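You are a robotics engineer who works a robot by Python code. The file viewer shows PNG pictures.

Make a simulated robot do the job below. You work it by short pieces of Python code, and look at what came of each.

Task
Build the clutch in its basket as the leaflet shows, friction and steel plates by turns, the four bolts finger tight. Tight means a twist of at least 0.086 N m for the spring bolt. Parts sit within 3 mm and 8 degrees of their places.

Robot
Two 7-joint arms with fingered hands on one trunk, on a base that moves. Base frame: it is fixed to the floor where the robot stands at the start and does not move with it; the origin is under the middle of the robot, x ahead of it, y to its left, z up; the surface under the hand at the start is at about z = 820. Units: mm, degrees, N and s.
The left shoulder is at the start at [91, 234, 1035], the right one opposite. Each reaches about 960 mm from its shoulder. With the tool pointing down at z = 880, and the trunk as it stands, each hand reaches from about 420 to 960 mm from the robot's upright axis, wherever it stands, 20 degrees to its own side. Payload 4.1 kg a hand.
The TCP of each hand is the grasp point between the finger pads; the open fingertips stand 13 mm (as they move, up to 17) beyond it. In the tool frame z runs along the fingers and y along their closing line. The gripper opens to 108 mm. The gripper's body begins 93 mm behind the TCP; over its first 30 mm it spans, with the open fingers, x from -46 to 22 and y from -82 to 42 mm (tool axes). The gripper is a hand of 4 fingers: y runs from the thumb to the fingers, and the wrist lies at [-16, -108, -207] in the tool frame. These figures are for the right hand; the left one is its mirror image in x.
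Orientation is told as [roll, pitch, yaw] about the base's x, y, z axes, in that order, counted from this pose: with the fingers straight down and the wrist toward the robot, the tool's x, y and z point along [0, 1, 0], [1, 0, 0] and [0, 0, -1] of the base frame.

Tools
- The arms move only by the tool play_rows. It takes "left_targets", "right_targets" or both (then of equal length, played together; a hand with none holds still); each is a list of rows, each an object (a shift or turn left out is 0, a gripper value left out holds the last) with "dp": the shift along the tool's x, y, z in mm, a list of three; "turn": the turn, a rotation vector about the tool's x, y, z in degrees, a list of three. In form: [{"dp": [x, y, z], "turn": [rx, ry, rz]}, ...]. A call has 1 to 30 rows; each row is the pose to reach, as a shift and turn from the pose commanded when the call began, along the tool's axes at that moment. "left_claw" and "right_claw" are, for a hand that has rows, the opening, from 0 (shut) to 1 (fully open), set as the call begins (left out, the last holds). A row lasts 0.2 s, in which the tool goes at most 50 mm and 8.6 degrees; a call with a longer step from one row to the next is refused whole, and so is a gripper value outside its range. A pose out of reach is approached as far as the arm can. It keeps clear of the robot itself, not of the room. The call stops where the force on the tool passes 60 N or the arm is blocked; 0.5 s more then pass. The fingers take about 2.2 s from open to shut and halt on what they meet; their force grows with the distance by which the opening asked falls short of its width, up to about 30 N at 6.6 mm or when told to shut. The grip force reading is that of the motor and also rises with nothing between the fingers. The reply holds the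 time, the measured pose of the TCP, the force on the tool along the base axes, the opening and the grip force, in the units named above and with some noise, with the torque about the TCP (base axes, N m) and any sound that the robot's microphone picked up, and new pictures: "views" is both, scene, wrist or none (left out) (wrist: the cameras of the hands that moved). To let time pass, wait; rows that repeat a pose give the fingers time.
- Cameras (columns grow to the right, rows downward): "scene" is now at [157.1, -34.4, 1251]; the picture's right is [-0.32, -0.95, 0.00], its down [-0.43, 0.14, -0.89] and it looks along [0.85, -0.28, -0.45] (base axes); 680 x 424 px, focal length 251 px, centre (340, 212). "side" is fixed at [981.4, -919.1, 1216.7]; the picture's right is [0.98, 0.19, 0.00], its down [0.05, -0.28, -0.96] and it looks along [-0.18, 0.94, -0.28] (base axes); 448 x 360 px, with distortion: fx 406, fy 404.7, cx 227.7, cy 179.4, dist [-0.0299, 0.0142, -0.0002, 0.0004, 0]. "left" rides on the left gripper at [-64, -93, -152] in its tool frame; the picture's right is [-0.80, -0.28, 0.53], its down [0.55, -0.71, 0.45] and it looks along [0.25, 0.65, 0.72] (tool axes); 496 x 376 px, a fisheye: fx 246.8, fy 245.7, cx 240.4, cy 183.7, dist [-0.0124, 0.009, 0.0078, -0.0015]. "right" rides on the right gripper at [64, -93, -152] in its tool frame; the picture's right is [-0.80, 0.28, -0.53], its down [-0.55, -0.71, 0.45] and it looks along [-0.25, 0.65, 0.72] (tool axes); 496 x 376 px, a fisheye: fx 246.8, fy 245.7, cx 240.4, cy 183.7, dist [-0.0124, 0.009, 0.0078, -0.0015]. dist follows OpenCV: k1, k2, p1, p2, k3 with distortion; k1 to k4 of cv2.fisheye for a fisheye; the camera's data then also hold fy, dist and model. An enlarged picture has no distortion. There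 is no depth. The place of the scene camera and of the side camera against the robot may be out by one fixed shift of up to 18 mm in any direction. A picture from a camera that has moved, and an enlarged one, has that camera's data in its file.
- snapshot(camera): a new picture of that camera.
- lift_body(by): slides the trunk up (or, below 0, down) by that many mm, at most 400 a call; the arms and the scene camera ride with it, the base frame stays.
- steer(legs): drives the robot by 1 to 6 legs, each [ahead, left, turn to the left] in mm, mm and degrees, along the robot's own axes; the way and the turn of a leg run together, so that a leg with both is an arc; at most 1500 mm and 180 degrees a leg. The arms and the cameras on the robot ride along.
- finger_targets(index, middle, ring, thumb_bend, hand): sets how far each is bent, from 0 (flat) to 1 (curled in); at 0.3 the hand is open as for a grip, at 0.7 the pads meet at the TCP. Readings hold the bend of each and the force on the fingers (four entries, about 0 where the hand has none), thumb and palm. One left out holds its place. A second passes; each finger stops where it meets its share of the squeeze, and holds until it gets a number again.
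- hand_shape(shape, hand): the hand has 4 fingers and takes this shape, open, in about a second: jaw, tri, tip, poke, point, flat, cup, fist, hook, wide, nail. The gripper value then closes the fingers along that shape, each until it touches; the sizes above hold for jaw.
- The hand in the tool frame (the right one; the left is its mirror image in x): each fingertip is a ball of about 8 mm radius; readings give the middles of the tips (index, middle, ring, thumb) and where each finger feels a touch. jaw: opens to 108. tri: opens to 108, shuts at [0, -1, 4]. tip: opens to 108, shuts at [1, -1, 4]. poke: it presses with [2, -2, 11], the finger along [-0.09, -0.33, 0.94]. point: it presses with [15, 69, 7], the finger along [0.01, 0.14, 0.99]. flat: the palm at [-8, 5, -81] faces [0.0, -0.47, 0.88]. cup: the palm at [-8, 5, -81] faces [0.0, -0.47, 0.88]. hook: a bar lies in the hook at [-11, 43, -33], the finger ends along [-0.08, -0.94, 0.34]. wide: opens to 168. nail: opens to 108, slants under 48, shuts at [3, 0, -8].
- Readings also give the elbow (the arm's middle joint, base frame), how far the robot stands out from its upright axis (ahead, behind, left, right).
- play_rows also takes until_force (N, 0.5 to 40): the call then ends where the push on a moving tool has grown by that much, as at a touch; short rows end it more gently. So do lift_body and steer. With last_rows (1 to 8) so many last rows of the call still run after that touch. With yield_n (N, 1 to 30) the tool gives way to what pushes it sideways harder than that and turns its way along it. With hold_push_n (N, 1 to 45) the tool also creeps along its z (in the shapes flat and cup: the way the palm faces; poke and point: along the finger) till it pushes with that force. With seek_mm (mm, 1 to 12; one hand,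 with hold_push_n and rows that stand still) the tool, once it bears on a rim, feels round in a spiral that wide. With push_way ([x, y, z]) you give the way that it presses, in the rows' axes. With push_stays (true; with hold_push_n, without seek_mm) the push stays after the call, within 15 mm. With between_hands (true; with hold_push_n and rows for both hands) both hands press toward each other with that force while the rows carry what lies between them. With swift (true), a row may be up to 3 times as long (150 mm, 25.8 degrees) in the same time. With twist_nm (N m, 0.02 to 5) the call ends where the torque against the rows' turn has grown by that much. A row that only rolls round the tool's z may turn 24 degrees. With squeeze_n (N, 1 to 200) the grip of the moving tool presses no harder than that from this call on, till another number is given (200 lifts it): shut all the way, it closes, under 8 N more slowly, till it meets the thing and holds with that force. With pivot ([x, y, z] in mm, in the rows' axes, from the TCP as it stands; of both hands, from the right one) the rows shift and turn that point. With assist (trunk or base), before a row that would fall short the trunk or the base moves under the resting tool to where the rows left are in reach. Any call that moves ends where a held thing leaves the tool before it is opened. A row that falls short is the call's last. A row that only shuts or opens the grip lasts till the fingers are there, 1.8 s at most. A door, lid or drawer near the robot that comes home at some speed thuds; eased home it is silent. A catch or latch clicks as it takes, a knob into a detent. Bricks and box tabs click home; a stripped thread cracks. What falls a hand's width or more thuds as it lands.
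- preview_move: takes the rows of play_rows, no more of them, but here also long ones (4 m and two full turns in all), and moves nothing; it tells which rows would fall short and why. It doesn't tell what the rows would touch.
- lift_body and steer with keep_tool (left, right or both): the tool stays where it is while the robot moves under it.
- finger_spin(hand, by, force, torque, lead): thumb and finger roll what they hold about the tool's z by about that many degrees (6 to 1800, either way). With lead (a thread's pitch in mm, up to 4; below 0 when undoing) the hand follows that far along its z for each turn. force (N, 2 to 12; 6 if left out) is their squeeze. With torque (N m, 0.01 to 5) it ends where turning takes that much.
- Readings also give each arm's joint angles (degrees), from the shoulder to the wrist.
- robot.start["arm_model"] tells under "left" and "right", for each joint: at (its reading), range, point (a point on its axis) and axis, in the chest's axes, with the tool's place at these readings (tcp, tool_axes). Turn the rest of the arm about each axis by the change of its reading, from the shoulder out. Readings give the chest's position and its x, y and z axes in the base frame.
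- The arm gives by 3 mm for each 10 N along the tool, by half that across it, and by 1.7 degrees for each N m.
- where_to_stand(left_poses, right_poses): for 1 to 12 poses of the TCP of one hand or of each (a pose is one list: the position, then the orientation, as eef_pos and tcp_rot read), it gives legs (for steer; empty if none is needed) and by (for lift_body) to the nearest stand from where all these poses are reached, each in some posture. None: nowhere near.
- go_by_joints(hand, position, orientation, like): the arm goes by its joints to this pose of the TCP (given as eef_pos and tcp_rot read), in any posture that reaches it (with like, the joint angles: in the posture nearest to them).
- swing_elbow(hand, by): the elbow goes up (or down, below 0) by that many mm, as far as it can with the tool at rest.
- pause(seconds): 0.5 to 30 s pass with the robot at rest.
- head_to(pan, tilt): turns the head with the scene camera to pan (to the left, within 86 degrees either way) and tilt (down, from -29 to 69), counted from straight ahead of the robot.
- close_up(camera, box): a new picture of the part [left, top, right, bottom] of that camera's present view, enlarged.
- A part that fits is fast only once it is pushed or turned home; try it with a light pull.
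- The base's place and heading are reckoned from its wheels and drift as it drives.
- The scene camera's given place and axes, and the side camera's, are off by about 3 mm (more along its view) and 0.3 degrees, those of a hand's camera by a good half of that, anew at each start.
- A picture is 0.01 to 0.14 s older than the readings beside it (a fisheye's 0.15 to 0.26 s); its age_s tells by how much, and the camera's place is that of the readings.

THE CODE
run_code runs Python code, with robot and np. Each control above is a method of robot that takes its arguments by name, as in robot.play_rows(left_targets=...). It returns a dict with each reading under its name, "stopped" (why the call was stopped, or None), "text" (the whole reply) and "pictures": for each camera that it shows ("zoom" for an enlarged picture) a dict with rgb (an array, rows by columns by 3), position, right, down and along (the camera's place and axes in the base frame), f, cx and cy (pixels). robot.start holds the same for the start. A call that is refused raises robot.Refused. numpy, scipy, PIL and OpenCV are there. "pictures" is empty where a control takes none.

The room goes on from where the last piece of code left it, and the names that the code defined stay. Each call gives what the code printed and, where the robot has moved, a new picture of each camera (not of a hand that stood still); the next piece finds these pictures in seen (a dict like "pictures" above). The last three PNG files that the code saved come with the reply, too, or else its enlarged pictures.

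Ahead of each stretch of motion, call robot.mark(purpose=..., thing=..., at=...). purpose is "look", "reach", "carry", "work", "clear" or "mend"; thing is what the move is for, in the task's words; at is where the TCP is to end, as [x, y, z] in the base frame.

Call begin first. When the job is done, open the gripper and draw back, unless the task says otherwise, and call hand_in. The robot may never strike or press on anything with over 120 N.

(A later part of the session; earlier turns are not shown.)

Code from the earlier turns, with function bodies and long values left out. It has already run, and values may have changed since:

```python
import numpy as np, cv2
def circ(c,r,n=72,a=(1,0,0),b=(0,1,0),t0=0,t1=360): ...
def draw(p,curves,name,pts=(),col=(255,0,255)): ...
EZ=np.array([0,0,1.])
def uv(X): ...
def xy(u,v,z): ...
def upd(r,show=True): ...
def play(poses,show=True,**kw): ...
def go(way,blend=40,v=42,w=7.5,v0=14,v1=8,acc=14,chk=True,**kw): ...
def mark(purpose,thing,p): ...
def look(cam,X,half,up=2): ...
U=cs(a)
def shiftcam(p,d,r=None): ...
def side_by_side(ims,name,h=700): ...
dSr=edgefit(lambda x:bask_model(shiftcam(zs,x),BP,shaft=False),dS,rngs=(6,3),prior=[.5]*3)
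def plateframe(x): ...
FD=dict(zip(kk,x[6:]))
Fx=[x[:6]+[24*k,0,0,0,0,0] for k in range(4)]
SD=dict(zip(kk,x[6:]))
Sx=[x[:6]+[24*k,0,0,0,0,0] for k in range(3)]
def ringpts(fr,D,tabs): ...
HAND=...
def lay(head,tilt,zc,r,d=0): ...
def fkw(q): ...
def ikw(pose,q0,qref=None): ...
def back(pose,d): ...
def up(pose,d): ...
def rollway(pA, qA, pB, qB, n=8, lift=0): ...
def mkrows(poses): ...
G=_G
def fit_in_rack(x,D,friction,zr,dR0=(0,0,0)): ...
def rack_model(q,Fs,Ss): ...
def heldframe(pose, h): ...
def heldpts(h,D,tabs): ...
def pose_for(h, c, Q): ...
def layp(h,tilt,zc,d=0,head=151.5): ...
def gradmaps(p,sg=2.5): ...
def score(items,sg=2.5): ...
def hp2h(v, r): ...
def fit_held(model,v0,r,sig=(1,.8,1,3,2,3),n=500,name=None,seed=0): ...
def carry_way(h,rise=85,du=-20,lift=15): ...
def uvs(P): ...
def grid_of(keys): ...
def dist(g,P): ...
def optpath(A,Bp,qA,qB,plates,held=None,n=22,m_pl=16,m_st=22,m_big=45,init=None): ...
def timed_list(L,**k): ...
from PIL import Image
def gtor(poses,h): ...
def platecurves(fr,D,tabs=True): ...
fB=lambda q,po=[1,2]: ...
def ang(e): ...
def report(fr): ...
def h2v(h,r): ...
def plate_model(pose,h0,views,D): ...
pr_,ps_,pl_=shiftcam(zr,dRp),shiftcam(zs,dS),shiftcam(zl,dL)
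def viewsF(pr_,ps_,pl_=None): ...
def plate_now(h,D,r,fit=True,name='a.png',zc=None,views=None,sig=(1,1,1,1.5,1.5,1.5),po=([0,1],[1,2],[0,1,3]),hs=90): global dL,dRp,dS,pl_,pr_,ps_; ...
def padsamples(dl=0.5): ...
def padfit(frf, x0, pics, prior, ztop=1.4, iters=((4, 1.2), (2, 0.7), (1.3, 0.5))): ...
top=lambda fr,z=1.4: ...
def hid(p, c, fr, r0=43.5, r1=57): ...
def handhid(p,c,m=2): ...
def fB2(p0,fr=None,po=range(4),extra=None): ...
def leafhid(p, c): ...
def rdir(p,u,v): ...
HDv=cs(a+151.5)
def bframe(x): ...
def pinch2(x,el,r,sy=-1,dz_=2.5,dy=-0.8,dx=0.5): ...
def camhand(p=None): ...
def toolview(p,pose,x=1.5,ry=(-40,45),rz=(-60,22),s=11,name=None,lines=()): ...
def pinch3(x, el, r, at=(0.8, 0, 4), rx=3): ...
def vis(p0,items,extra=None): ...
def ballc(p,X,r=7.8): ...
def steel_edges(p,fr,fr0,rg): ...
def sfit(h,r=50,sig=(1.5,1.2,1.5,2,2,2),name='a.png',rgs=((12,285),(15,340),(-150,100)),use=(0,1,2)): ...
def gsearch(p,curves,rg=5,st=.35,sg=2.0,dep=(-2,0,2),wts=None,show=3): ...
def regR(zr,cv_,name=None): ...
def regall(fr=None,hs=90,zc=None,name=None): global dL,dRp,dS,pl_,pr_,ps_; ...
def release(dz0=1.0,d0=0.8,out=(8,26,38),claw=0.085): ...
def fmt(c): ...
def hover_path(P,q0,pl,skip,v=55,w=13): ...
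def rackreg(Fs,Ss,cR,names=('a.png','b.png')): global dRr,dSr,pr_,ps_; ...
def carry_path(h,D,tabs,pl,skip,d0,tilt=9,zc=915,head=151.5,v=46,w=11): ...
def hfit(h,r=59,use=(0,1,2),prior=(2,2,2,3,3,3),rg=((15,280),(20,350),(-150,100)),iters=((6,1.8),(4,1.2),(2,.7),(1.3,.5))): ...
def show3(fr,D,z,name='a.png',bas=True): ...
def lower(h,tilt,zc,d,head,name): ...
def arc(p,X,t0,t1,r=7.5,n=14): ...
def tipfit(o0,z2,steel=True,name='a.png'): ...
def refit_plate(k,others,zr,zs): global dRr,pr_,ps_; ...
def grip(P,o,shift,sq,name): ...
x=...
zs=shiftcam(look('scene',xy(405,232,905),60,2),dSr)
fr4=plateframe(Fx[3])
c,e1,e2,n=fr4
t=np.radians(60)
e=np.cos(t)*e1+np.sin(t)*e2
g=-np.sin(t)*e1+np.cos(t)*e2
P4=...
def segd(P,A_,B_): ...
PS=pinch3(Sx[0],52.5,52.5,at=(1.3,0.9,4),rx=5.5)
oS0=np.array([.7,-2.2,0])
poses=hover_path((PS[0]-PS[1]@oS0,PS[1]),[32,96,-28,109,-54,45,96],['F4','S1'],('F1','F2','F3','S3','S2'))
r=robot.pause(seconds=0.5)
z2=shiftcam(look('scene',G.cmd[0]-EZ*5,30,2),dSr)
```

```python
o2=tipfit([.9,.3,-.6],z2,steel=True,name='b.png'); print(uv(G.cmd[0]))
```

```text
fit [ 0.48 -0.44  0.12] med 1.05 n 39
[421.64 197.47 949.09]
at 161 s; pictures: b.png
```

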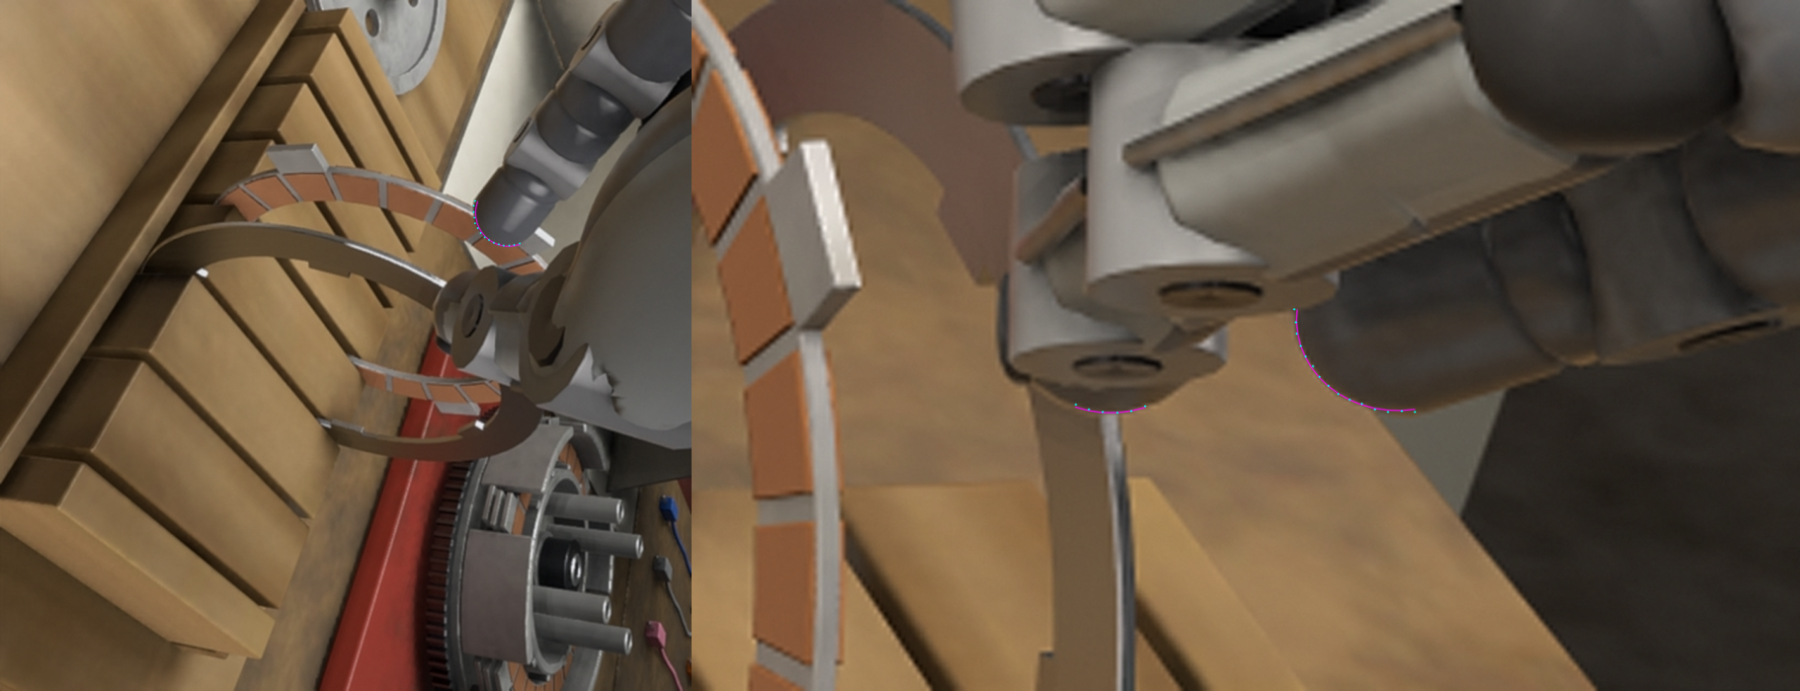

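```python
grip(PS,np.array([.5,-.8,0]),1.4,200,'steel plate 3')
hS0=np.array([1.9,-3.8,53.7,5.5,1.1,-1.5])
poses=carry_path(hS0,SD,False,['F4'],('F1','F2','F3','S3','S2','S1'),[2,60,52],zc=915,head=149.5,tilt=9.5)
```

```text
t 162.0 stop None | uv [420.9 212.2 928.9] rpy [-37.5   -4.3  183.29] F [-0.1, -0.1, 0.8] M [0.0, 0.01, 0.0] w 8.9 ff [0.1, 0.1, 0.0, 0.0, 0.0, 0.1]
   tips [[0.9, 11.6, 5.2], [-9.5, -3.9, -51.5], [-27.3, -8.5, -60.1], [0.1, -13.4, 3.1]] q [33.3, 93.7, -30.7, 108.5, -53.0, 42.2, 91.6] elb [ 739. -170. 1067.] chest z 1023.0
   >> right joints allow a turn about the tool's z of: [40.0, -300.0]
t 163.1 stop None | uv [419.22 211.93 930.  ] rpy [-37.5   -4.3  183.29] F [-0.9, 1.0, 0.1] M [0.01, 0.03, -0.02] w 0.0 ff [20.0, 0.1, 0.0, 0.1, 19.4, 0.0]
   tips [[2.2, 3.9, 3.3], [-10.0, -4.1, -54.6], [-26.3, -7.7, -61.9], [1.3, -7.5, 3.4]] q [33.8, 93.5, -31.0, 108.6, -53.5, 42.2, 92.2] elb [ 735. -167. 1064.] chest z 1022.9
   >> right_mean force: [-0.06, 0.16, 0.01] | right_touch: [[2.1, -0.2, 3.7], -, -, [1.6, -2.1, 3.5]] | right joints allow a turn about the tool's z of: [30.0, -300.0]
cost 2941 viol 0.8
19 {'ha/basket': (14.7, 15), 'ha/F4': (19.0, 5), 'he/rack': (20.4, 0), 'he/basket': (10.5, 15), 'he/F4': (21.3, 0)} max err 0.0 elb z 1071.0
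[[419.0, 212.0, 938.0], [419.0, 212.0, 956.0], [420.0, 223.0, 976.0], [421.0, 258.0, 980.0], [422.0, 280.0, 981.0], [422.0, 292.0, 978.0], [423.0, 305.0, 976.0], [424.0, 319.0, 974.0], [424.0, 336.0, 971.0], [425.0, 353.0, 967.0], [426.0, 371.0, 964.0], [426.0, 389.0, 960.0], [427.0, 405.0, 956.0], [428.0, 420.0, 952.0], [428.0, 432.0, 948.0], [429.0, 441.0, 944.0], [429.0, 447.0, 941.0], [429.0, 451.0, 937.0], [430.0, 451.0, 925.0]]
[31. 31. 31. 31. 35. 38. 40. 41. 40. 37. 34. 29. 24. 18. 12.  7.  4.  1.  1.]
at 163 s; pictures: scene, right, side, a.png
```

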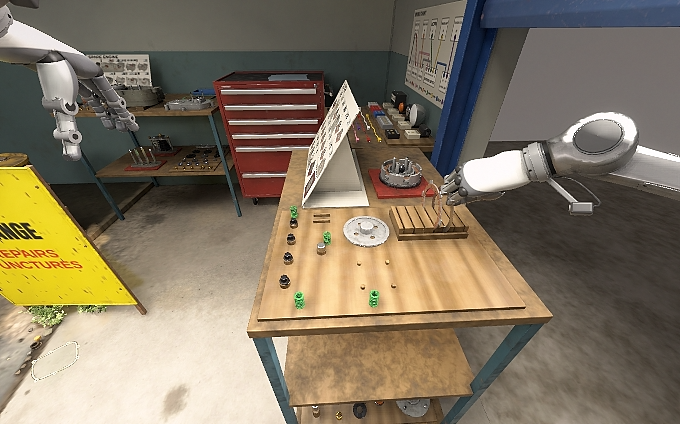

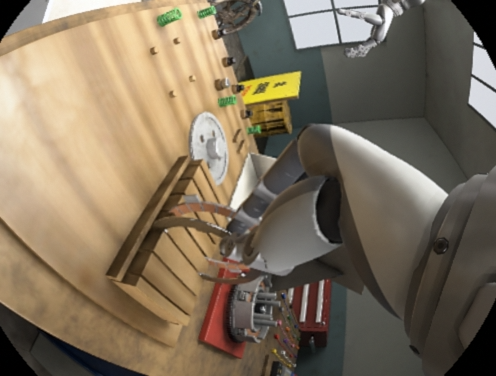

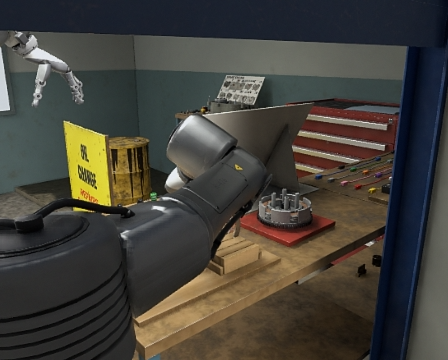

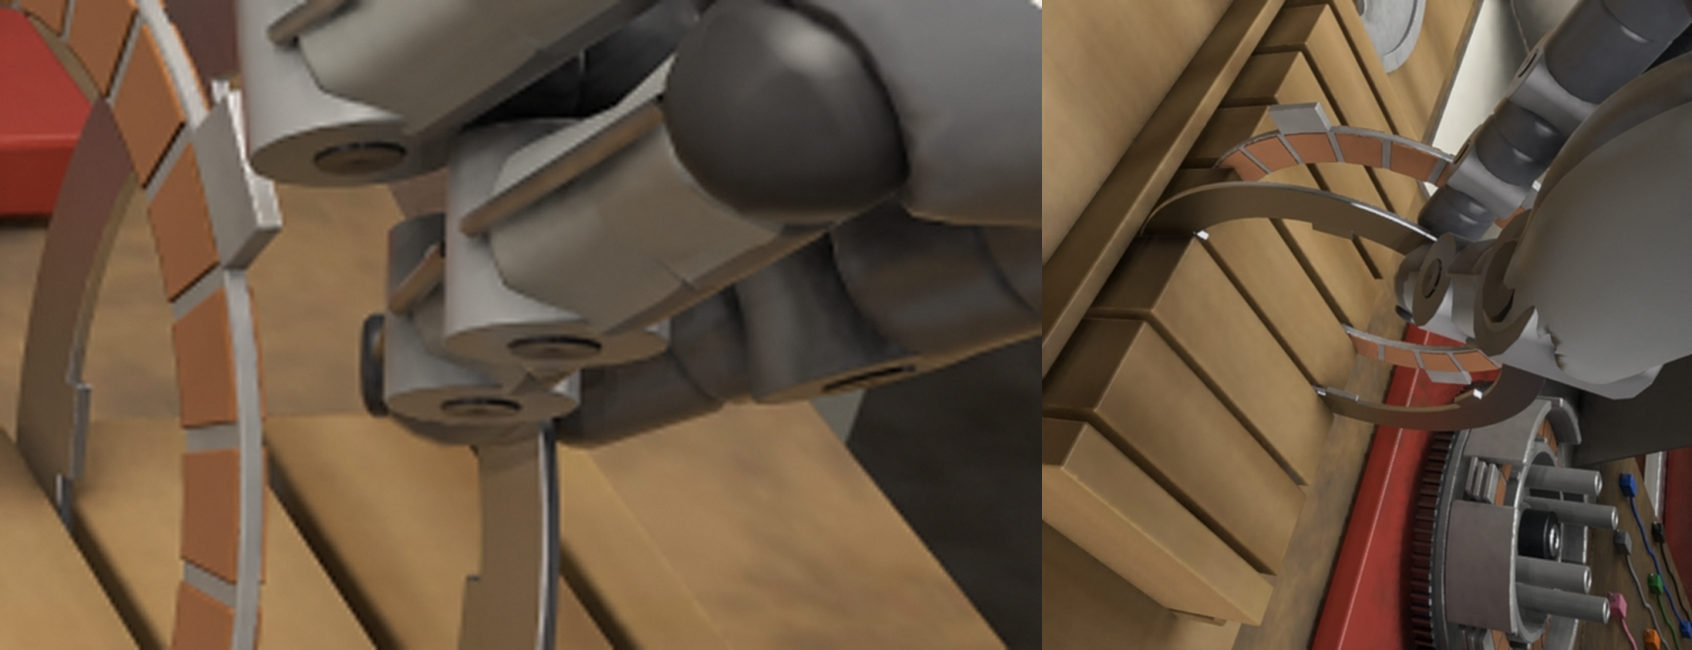

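```python
mark('carry','steel plate 3',poses[-1][0])
r=play(poses,swift=True)
r=robot.pause(seconds=0.5); upd(r)
regall(heldframe(G.cmd,hS0),zc=898,hs=100)
hS1=sfit(hS0,sig=(1.5,1.2,1.2,2,1.5,1.5),name='b.png'); print(hS1); show3(heldframe(G.cmd,hS1),SD,.7)
```

```text
t 167.4 stop None | uv [429.16 451.03 924.  ] rpy [ -5.8   74.8  -35.31] F [0.9, -0.4, -0.2] M [-0.07, -0.02, 0.01] w 0.0 ff [26.6, 0.0, 0.0, 0.1, 26.1, 0.1]
   tips [[2.2, 3.9, 3.3], [-9.1, -2.0, -62.8], [-27.0, -4.2, -70.9], [2.5, -5.8, 1.9]] q [65.1, 58.4, -39.9, 45.5, -76.3, 81.1, -58.5] elb [ 602.   30. 1003.] chest z 1022.4
   >> right_touch: [[0.6, -0.5, 4.0], -, -, [2.7, -0.9, 3.1]] | right joints allow a turn about the tool's z of: [30.0, -90.0]
t 167.9 stop None | uv [429.16 451.03 923.8 ] rpy [ -5.9   74.6  -35.61] F [0.4, -0.3, -0.8] M [0.0, -0.01, 0.02] w 0.0 ff [26.5, 0.0, 0.0, 0.0, 26.0, 0.1]
   tips [[2.2, 3.9, 3.3], [-9.1, -2.0, -62.8], [-27.0, -4.2, -70.9], [2.5, -5.8, 1.9]] q [65.1, 58.5, -39.9, 45.6, -76.3, 81.1, -58.3] elb [ 602.   30. 1003.] chest z 1022.4
   >> right_mean force: [-0.03, 0.12, -0.77] | right_touch: [[2.1, -0.2, 4.1], -, -, [2.0, -0.7, 2.5]]
gsearch [ 0.83  1.3  -0.8   2.  ] next [ 0.8   2.35 -1.5  -2.  ]
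fit [ 0.03 -1.09 -1.36 -0.06  0.14 -0.01] med 0.5 n 188
dS [ 0.3  -0.19 -0.63] dL [ 0.86  1.39 -3.02] camhand-cmd [1.66 3.68 0.35]
search [ 1.22  1.22  4.07  6.15  0.21 -1.07] 0.72
fit [ 1.6  -3.86 53.89  6.36  0.86 -0.95] med 0.46 n 574
centre: far 0.20 side 0.30 z 915.02 | e1 az 329.70 | tilt far-down 8.58 side-down -0.87
[ 1.6  -3.86 53.89  6.36  0.86 -0.95]
at 168 s; pictures: scene, right, side, b.png, a.png
```

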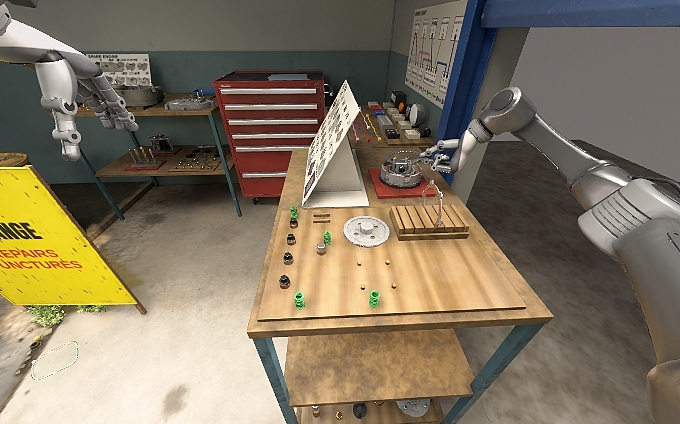

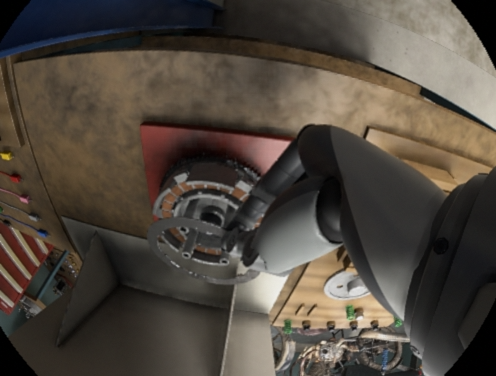

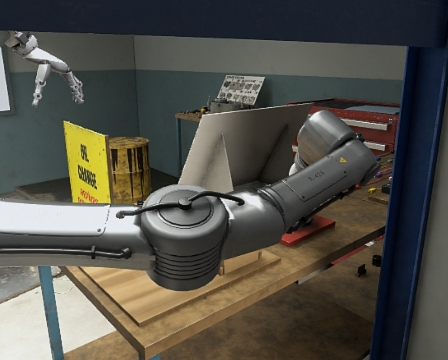

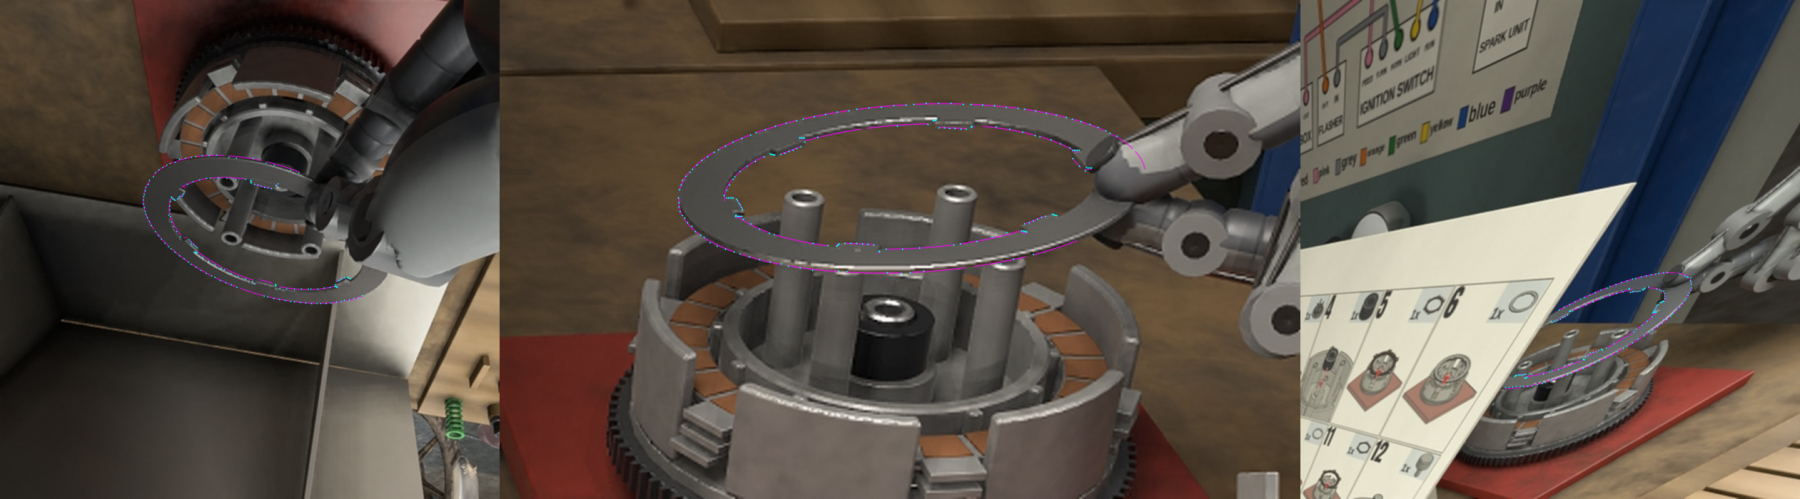

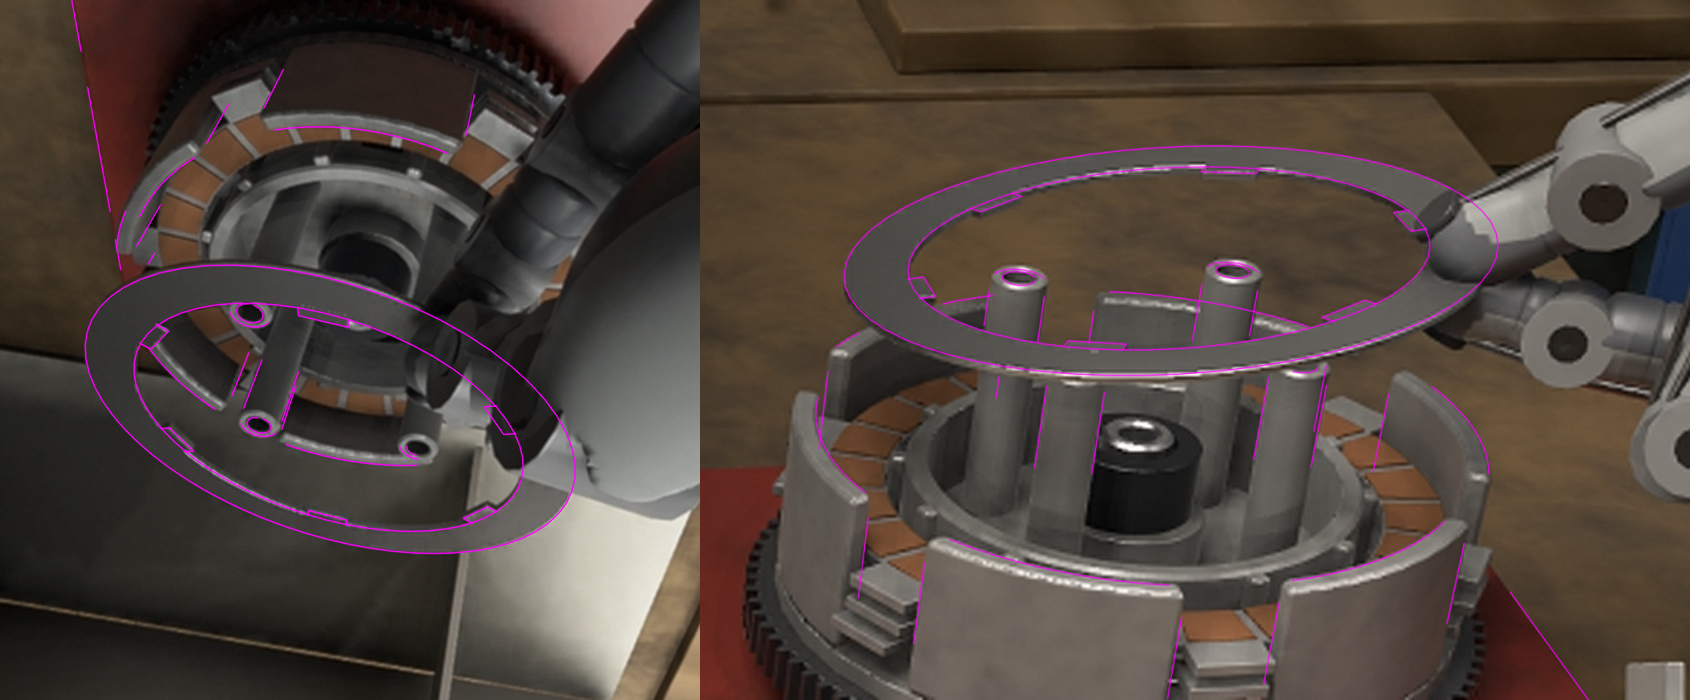

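```python
def lower(h,tilt,zc,d,head,name):
    T0=layp(h,tilt,903,d,head); T2=layp(h,tilt,zc,d,head)
    mark('carry',name,T2[0])
    r=go([T0,T2],blend=5,v=5.5,v0=4,v1=3,acc=3,until_force=5)
    r=robot.pause(seconds=0.5); upd(r); regall(heldframe(G.cmd,h),zc=878)
lower(hS1,10.3,880.7,-0.1,149.3,'steel plate 3')
hS2=sfit(hS1,sig=None,rgs=((12,130),(-130,200),(-150,100)),use=(0,1),name=None); show3(heldframe(G.cmd,hS2),SD,.7)
Image.fromarray(ps_['rgb']).save('b.png')
```

```text
t 169.8 stop None | uv [430.44 451.   892.  ] rpy [ -4.2   73.5  -34.11] F [-0.1, 0.4, -0.1] M [-0.01, -0.01, 0.01] w 0.0 ff [26.3, 0.0, 0.0, 0.1, 26.0, 0.0]
   tips [[2.2, 3.9, 3.3], [-9.1, -2.0, -62.8], [-27.0, -4.2, -70.9], [2.5, -5.8, 1.9]] q [62.8, 57.9, -40.5, 46.2, -77.0, 79.0, -59.2] elb [602.  27. 991.] chest z 1022.4
   >> right_touch: [[2.3, 0.0, 3.7], -, -, [2.3, -0.3, 2.6]] | right joints allow a turn about the tool's z of: [30.0, -90.0]
t 170.3 stop None | uv [430.56 451.34 891.5 ] rpy [ -4.2   73.5  -34.11] F [-0.7, 0.5, 0.4] M [0.0, -0.02, 0.03] w 0.0 ff [26.4, 0.0, 0.0, 0.0, 25.9, 0.0]
   tips [[2.2, 3.9, 3.3], [-9.1, -2.0, -62.8], [-27.0, -4.2, -70.9], [2.5, -5.8, 1.9]] q [62.9, 57.8, -40.5, 46.0, -77.0, 79.0, -59.3] elb [603.  29. 992.] chest z 1022.4
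   >> right_mean force: [0.94, 0.1, -0.64] | right_touch: [[2.0, -0.3, 4.8], -, -, [2.5, -1.4, 3.3]]
gsearch [ 0.88  1.65 -2.55  0.  ] next [ 0.86  1.3  -1.5   2.  ]
fit [ 0.94 -1.19 -2.68 -0.01  0.18  0.07] med 0.57 n 267
dS [ 0.18  0.02 -0.54] dL [ 0.91  1.45 -3.23] camhand-cmd [ 3.9   5.96 -0.61]
fit [ 1.74 -4.3  53.78  6.81  0.42 -0.91] med 0.54 n 271
centre: far -0.08 side -0.15 z 881.16 | e1 az 329.74 | tilt far-down 9.80 side-down -0.45
at 170 s; pictures: scene, right, side, a.png, b.png
```

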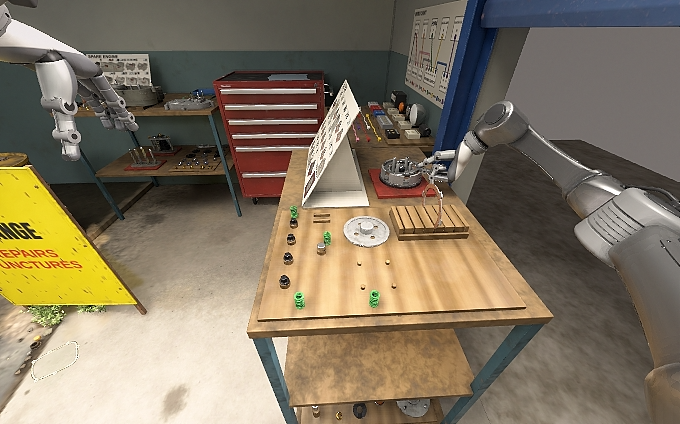

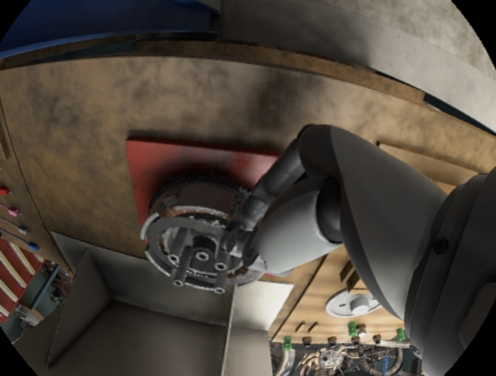

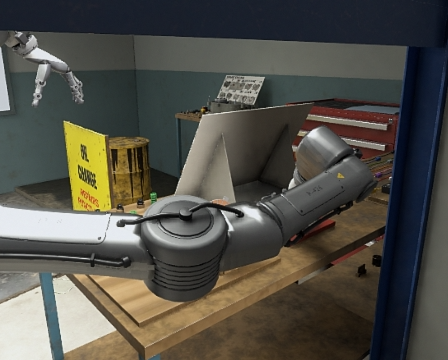

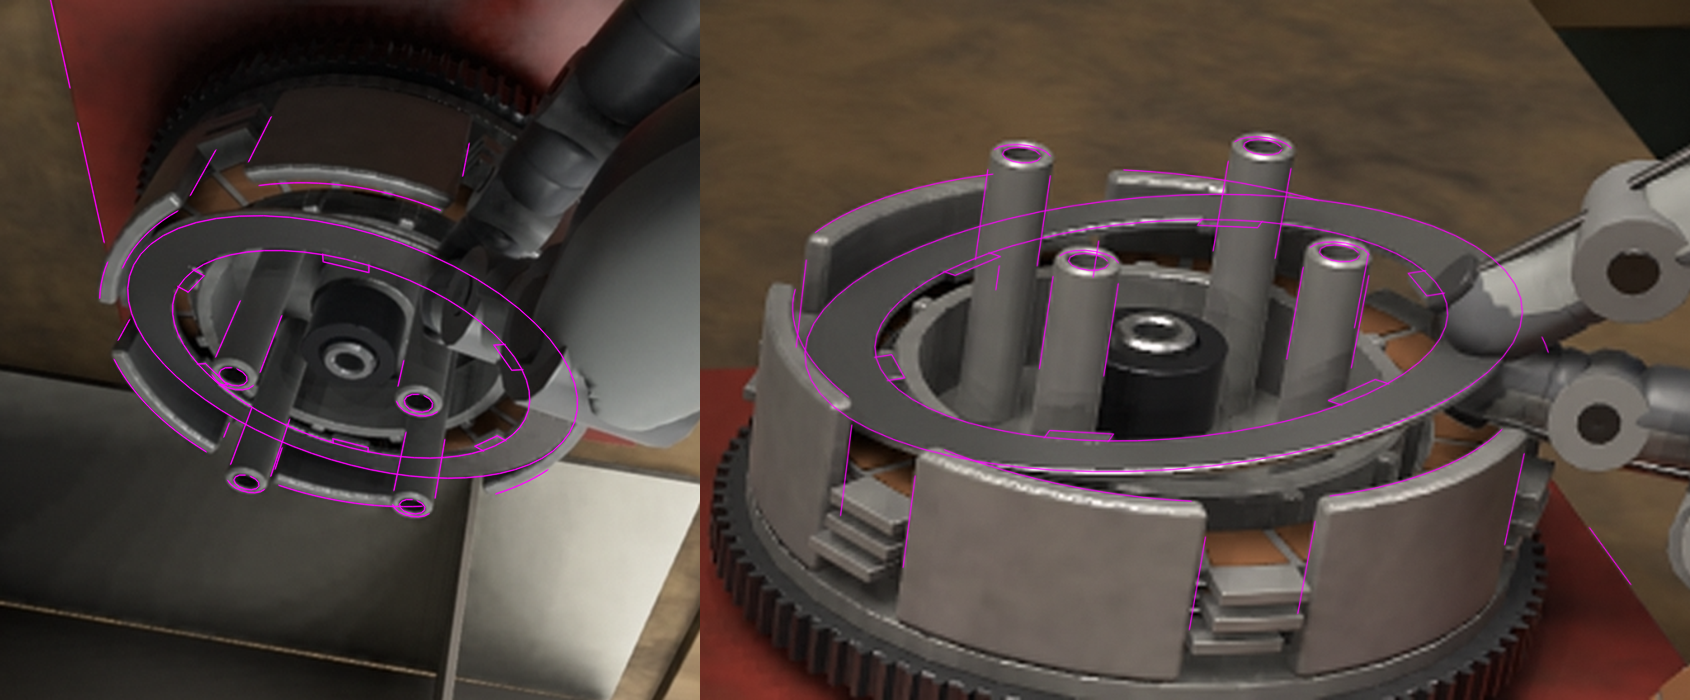

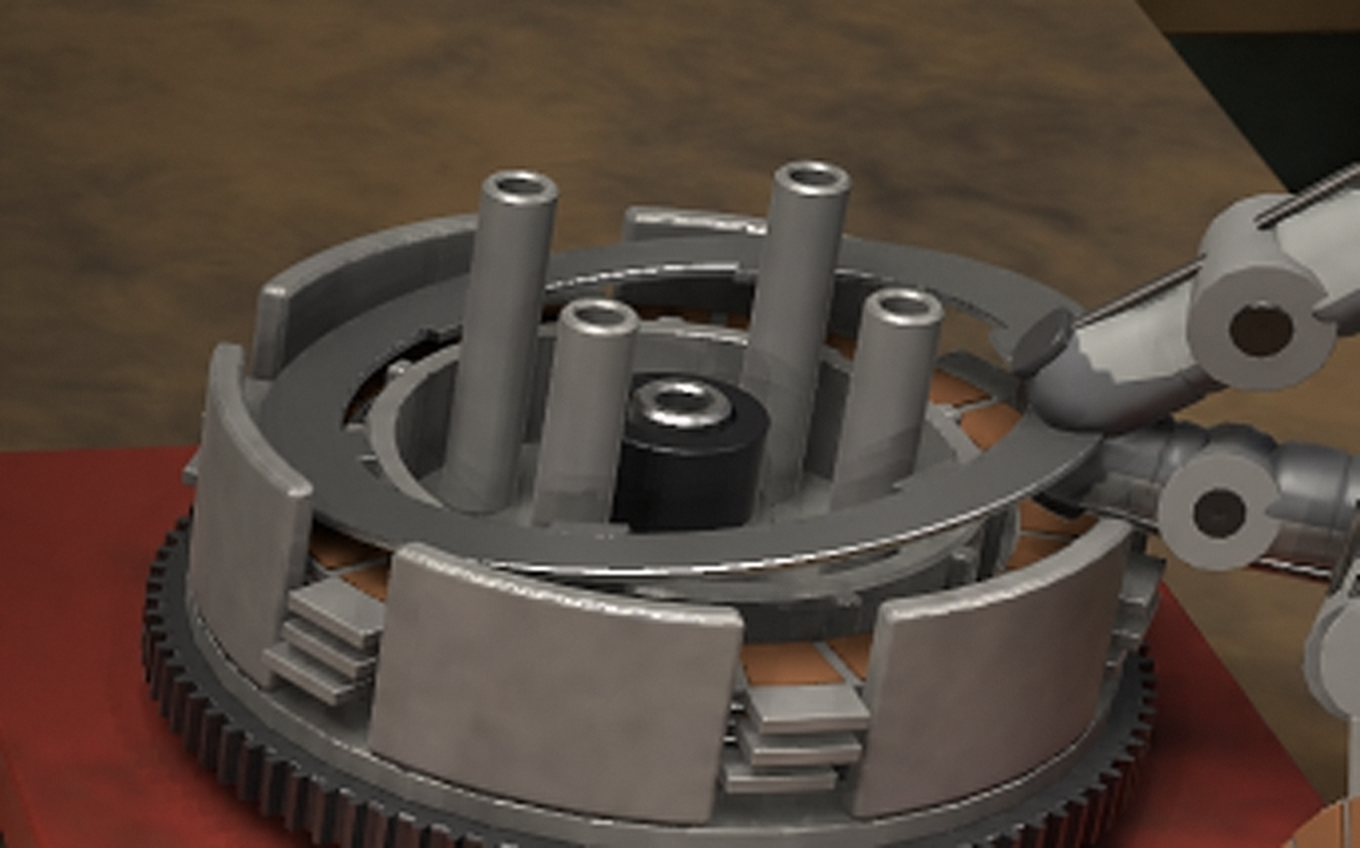

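```python
r=play([(G.cmd[0]-EZ*1.7+HDv*.5,G.cmd[1])])
mark('clear','steel plate 3',G.cmd[0]-HDv*38)
release(dz0=1.8,d0=-0.4)
regall(None,zc=870)
show3(bframe([0,0,869.95,329.5,0,0]),SD,.75,bas=False); Image.fromarray(ps_['rgb']).save('b.png'); Image.fromarray(pr_['rgb']).save('c.png')
```

```text
t 171.0 stop None | uv [429.56 451.84 889.2 ] rpy [ -4.2   73.5  -34.11] F [-0.2, 0.1, -0.9] M [-0.05, -0.05, 0.02] w 0.0 ff [27.3, 0.0, 0.0, 0.0, 26.8, 0.0]
   tips [[2.2, 3.9, 3.3], [-9.1, -2.0, -62.8], [-27.0, -4.2, -70.9], [1.1, -6.7, 1.7]] q [62.8, 57.6, -40.6, 45.9, -77.0, 78.8, -59.3] elb [603.  26. 990.] chest z 1022.4
   >> right_touch: [[2.4, -1.1, 4.0], -, -, [1.9, -1.3, 3.3]] | right joints allow a turn about the tool's z of: [30.0, -90.0]
t 172.5 stop None | uv [462.7 433.1 896.2] rpy [ -4.3   73.5  -34.11] F [-0.6, 0.6, -0.1] M [0.02, 0.05, 0.0] w 10.3 ff [0.0, 0.0, 0.0, 0.0, 0.0, 0.0]
   tips [[1.6, 12.3, 4.4], [-8.3, -3.3, -56.9], [-27.2, -8.3, -63.5], [-0.2, -12.5, 2.3]] q [60.3, 61.5, -39.2, 48.2, -75.3, 80.1, -60.7] elb [623.  10. 992.] chest z 1022.4
   >> right joints allow a turn about the tool's z of: [30.0, -110.0]
t 173.0 stop None | uv [462.76 433.02 896.2 ] rpy [ -4.3   73.5  -34.11] F [1.6, -0.7, 0.1] M [-0.01, -0.01, 0.01] w 7.9 ff [0.0, 0.0, 0.0, 0.0, 0.0, 0.0]
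   tips [[1.6, 12.3, 4.4], [-8.8, -4.3, -53.1], [-26.9, -8.0, -60.0], [-0.1, -13.4, 4.4]] q [60.3, 61.5, -39.2, 48.2, -75.3, 80.2, -60.7] elb [623.  10. 992.] chest z 1022.4
   >> right_mean force: [-0.19, -0.33, -0.22]
gsearch [ 0.87  1.3  -2.9   0.  ] next [ 0.85  0.95 -1.85  2.  ]
fit [ 1.3  -1.52 -2.77  0.02  0.19 -0.01] med 0.56 n 315
dS [ 0.01 -0.19 -0.35] dL [ 0.97  1.27 -3.07] camhand-cmd [ 3.82  5.01 -0.95]
at 173 s; pictures: scene, right, side, a.png, b.png, c.png
```

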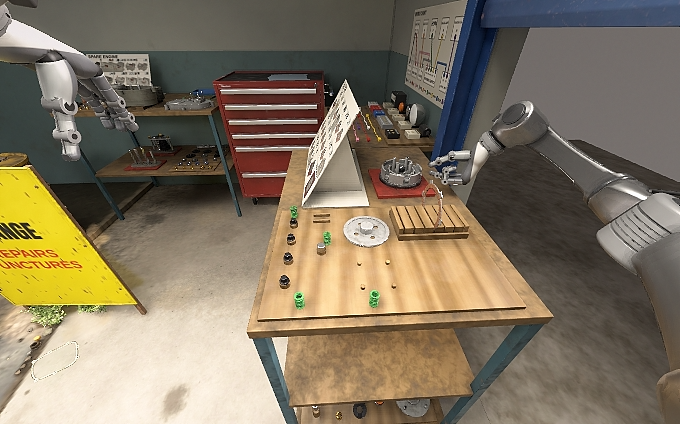

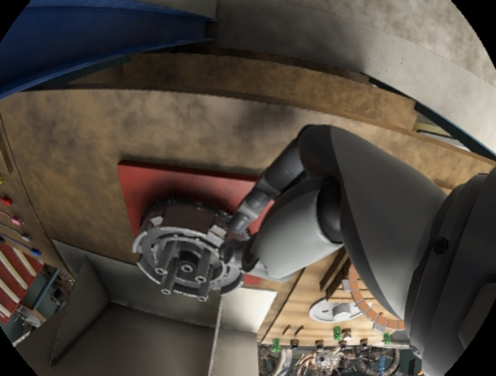

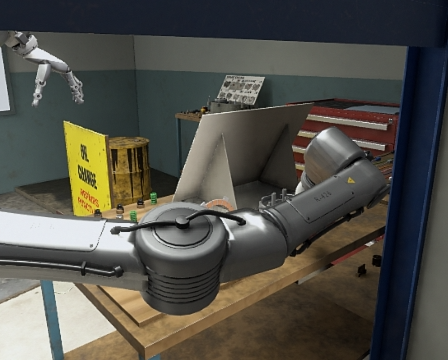

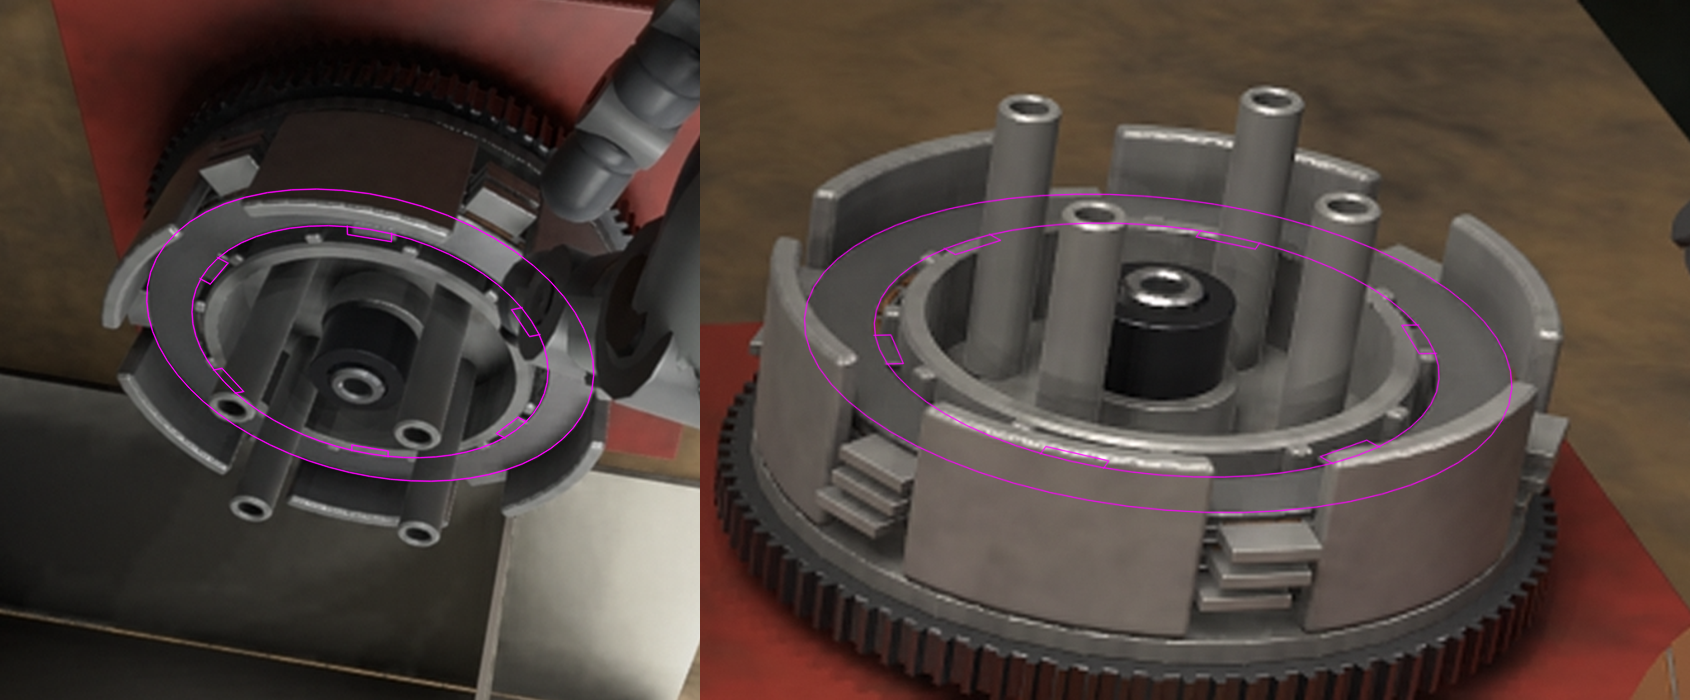

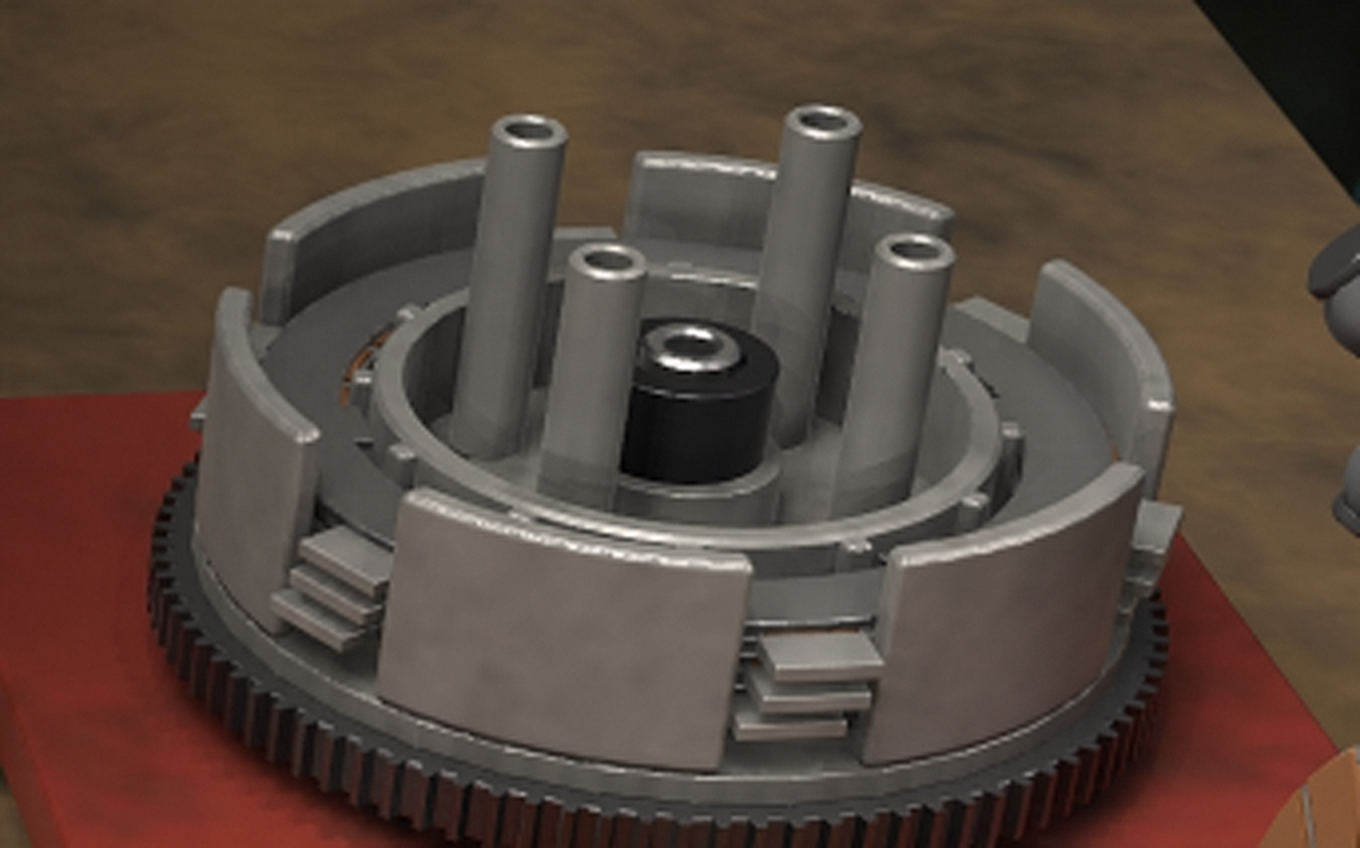

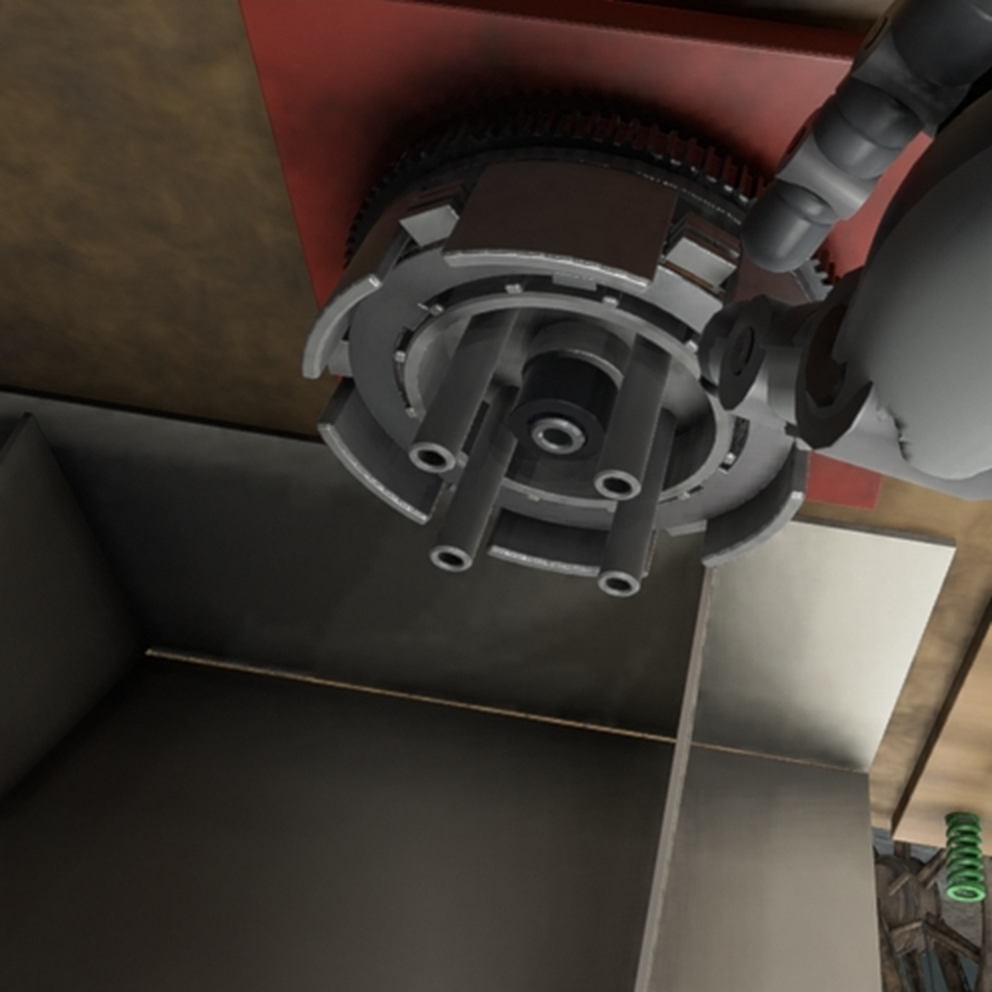

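```python
PF=pinch3(Fx[3],60,59.5,at=(1.8,-1.0,4.5),rx=2); PFc=(PF[0]-PF[1]@np.array([.9,-1,0]),PF[1])
poses=hover_path(PFc,[52,87,-38,104,-66,54,114],['F4'],('F1','F2','F3','S3','S2','S1'))
poses=poses[:-1]+[back(PFc,s) for s in (29,18,10,4,0)]
print(np.array([uv(p) for p,R in poses[-7:]]).round())
mark('reach','friction plate 4',PFc[0])
r=play(poses,swift=True)
zs2=shiftcam(look('scene',PFc[0],45,1.5),dSr); zr2=look('right',PFc[0]+PFc[1][:,2]*35,70,1.7); side_by_side([zs2['rgb'],zr2['rgb']],'a.png',650); print(uv(PFc[0]))
```

```text
cost 3298 viol 0.4
14 {'ha/basket': (30.4, 0), 'ha/F4': (13.6, 13)} end q [ 51.  89. -38. 105. -61.  55. 109.] max err 0.0 elb z 1081.0
[[463.0, 431.0, 917.0], [457.0, 417.0, 930.0], [448.0, 397.0, 943.0], [440.0, 376.0, 956.0], [432.0, 356.0, 967.0], [425.0, 335.0, 976.0], [419.0, 315.0, 982.0], [414.0, 295.0, 986.0], [409.0, 274.0, 988.0], [405.0, 254.0, 987.0], [401.0, 233.0, 985.0], [399.0, 215.0, 983.0], [397.0, 203.0, 979.0], [396.0, 211.0, 965.0]]
[[399. 215. 983.]
 [397. 203. 979.]
 [396. 208. 969.]
 [396. 214. 960.]
 [395. 218. 953.]
 [395. 221. 948.]
 [395. 223. 944.]]
t 177.0 stop None | uv [395.36 223.   943.4 ] rpy [-30.1   -1.8  180.79] F [-0.7, 0.4, -0.1] M [-0.01, -0.01, -0.02] w 7.9 ff [0.0, 0.0, 0.1, 0.0, 0.0, 0.0]
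   tips [[1.6, 12.3, 4.4], [-8.8, -3.6, -51.2], [-26.9, -8.0, -60.0], [-0.1, -13.4, 4.4]] q [50.5, 88.3, -39.8, 104.7, -62.0, 52.8, 108.0] elb [ 722. -122. 1068.] chest z 1022.1
   >> right joints allow a turn about the tool's z of: [40.0, -300.0]
[395.09 222.56 944.11]
at 177 s; pictures: scene, right, side, a.png
```

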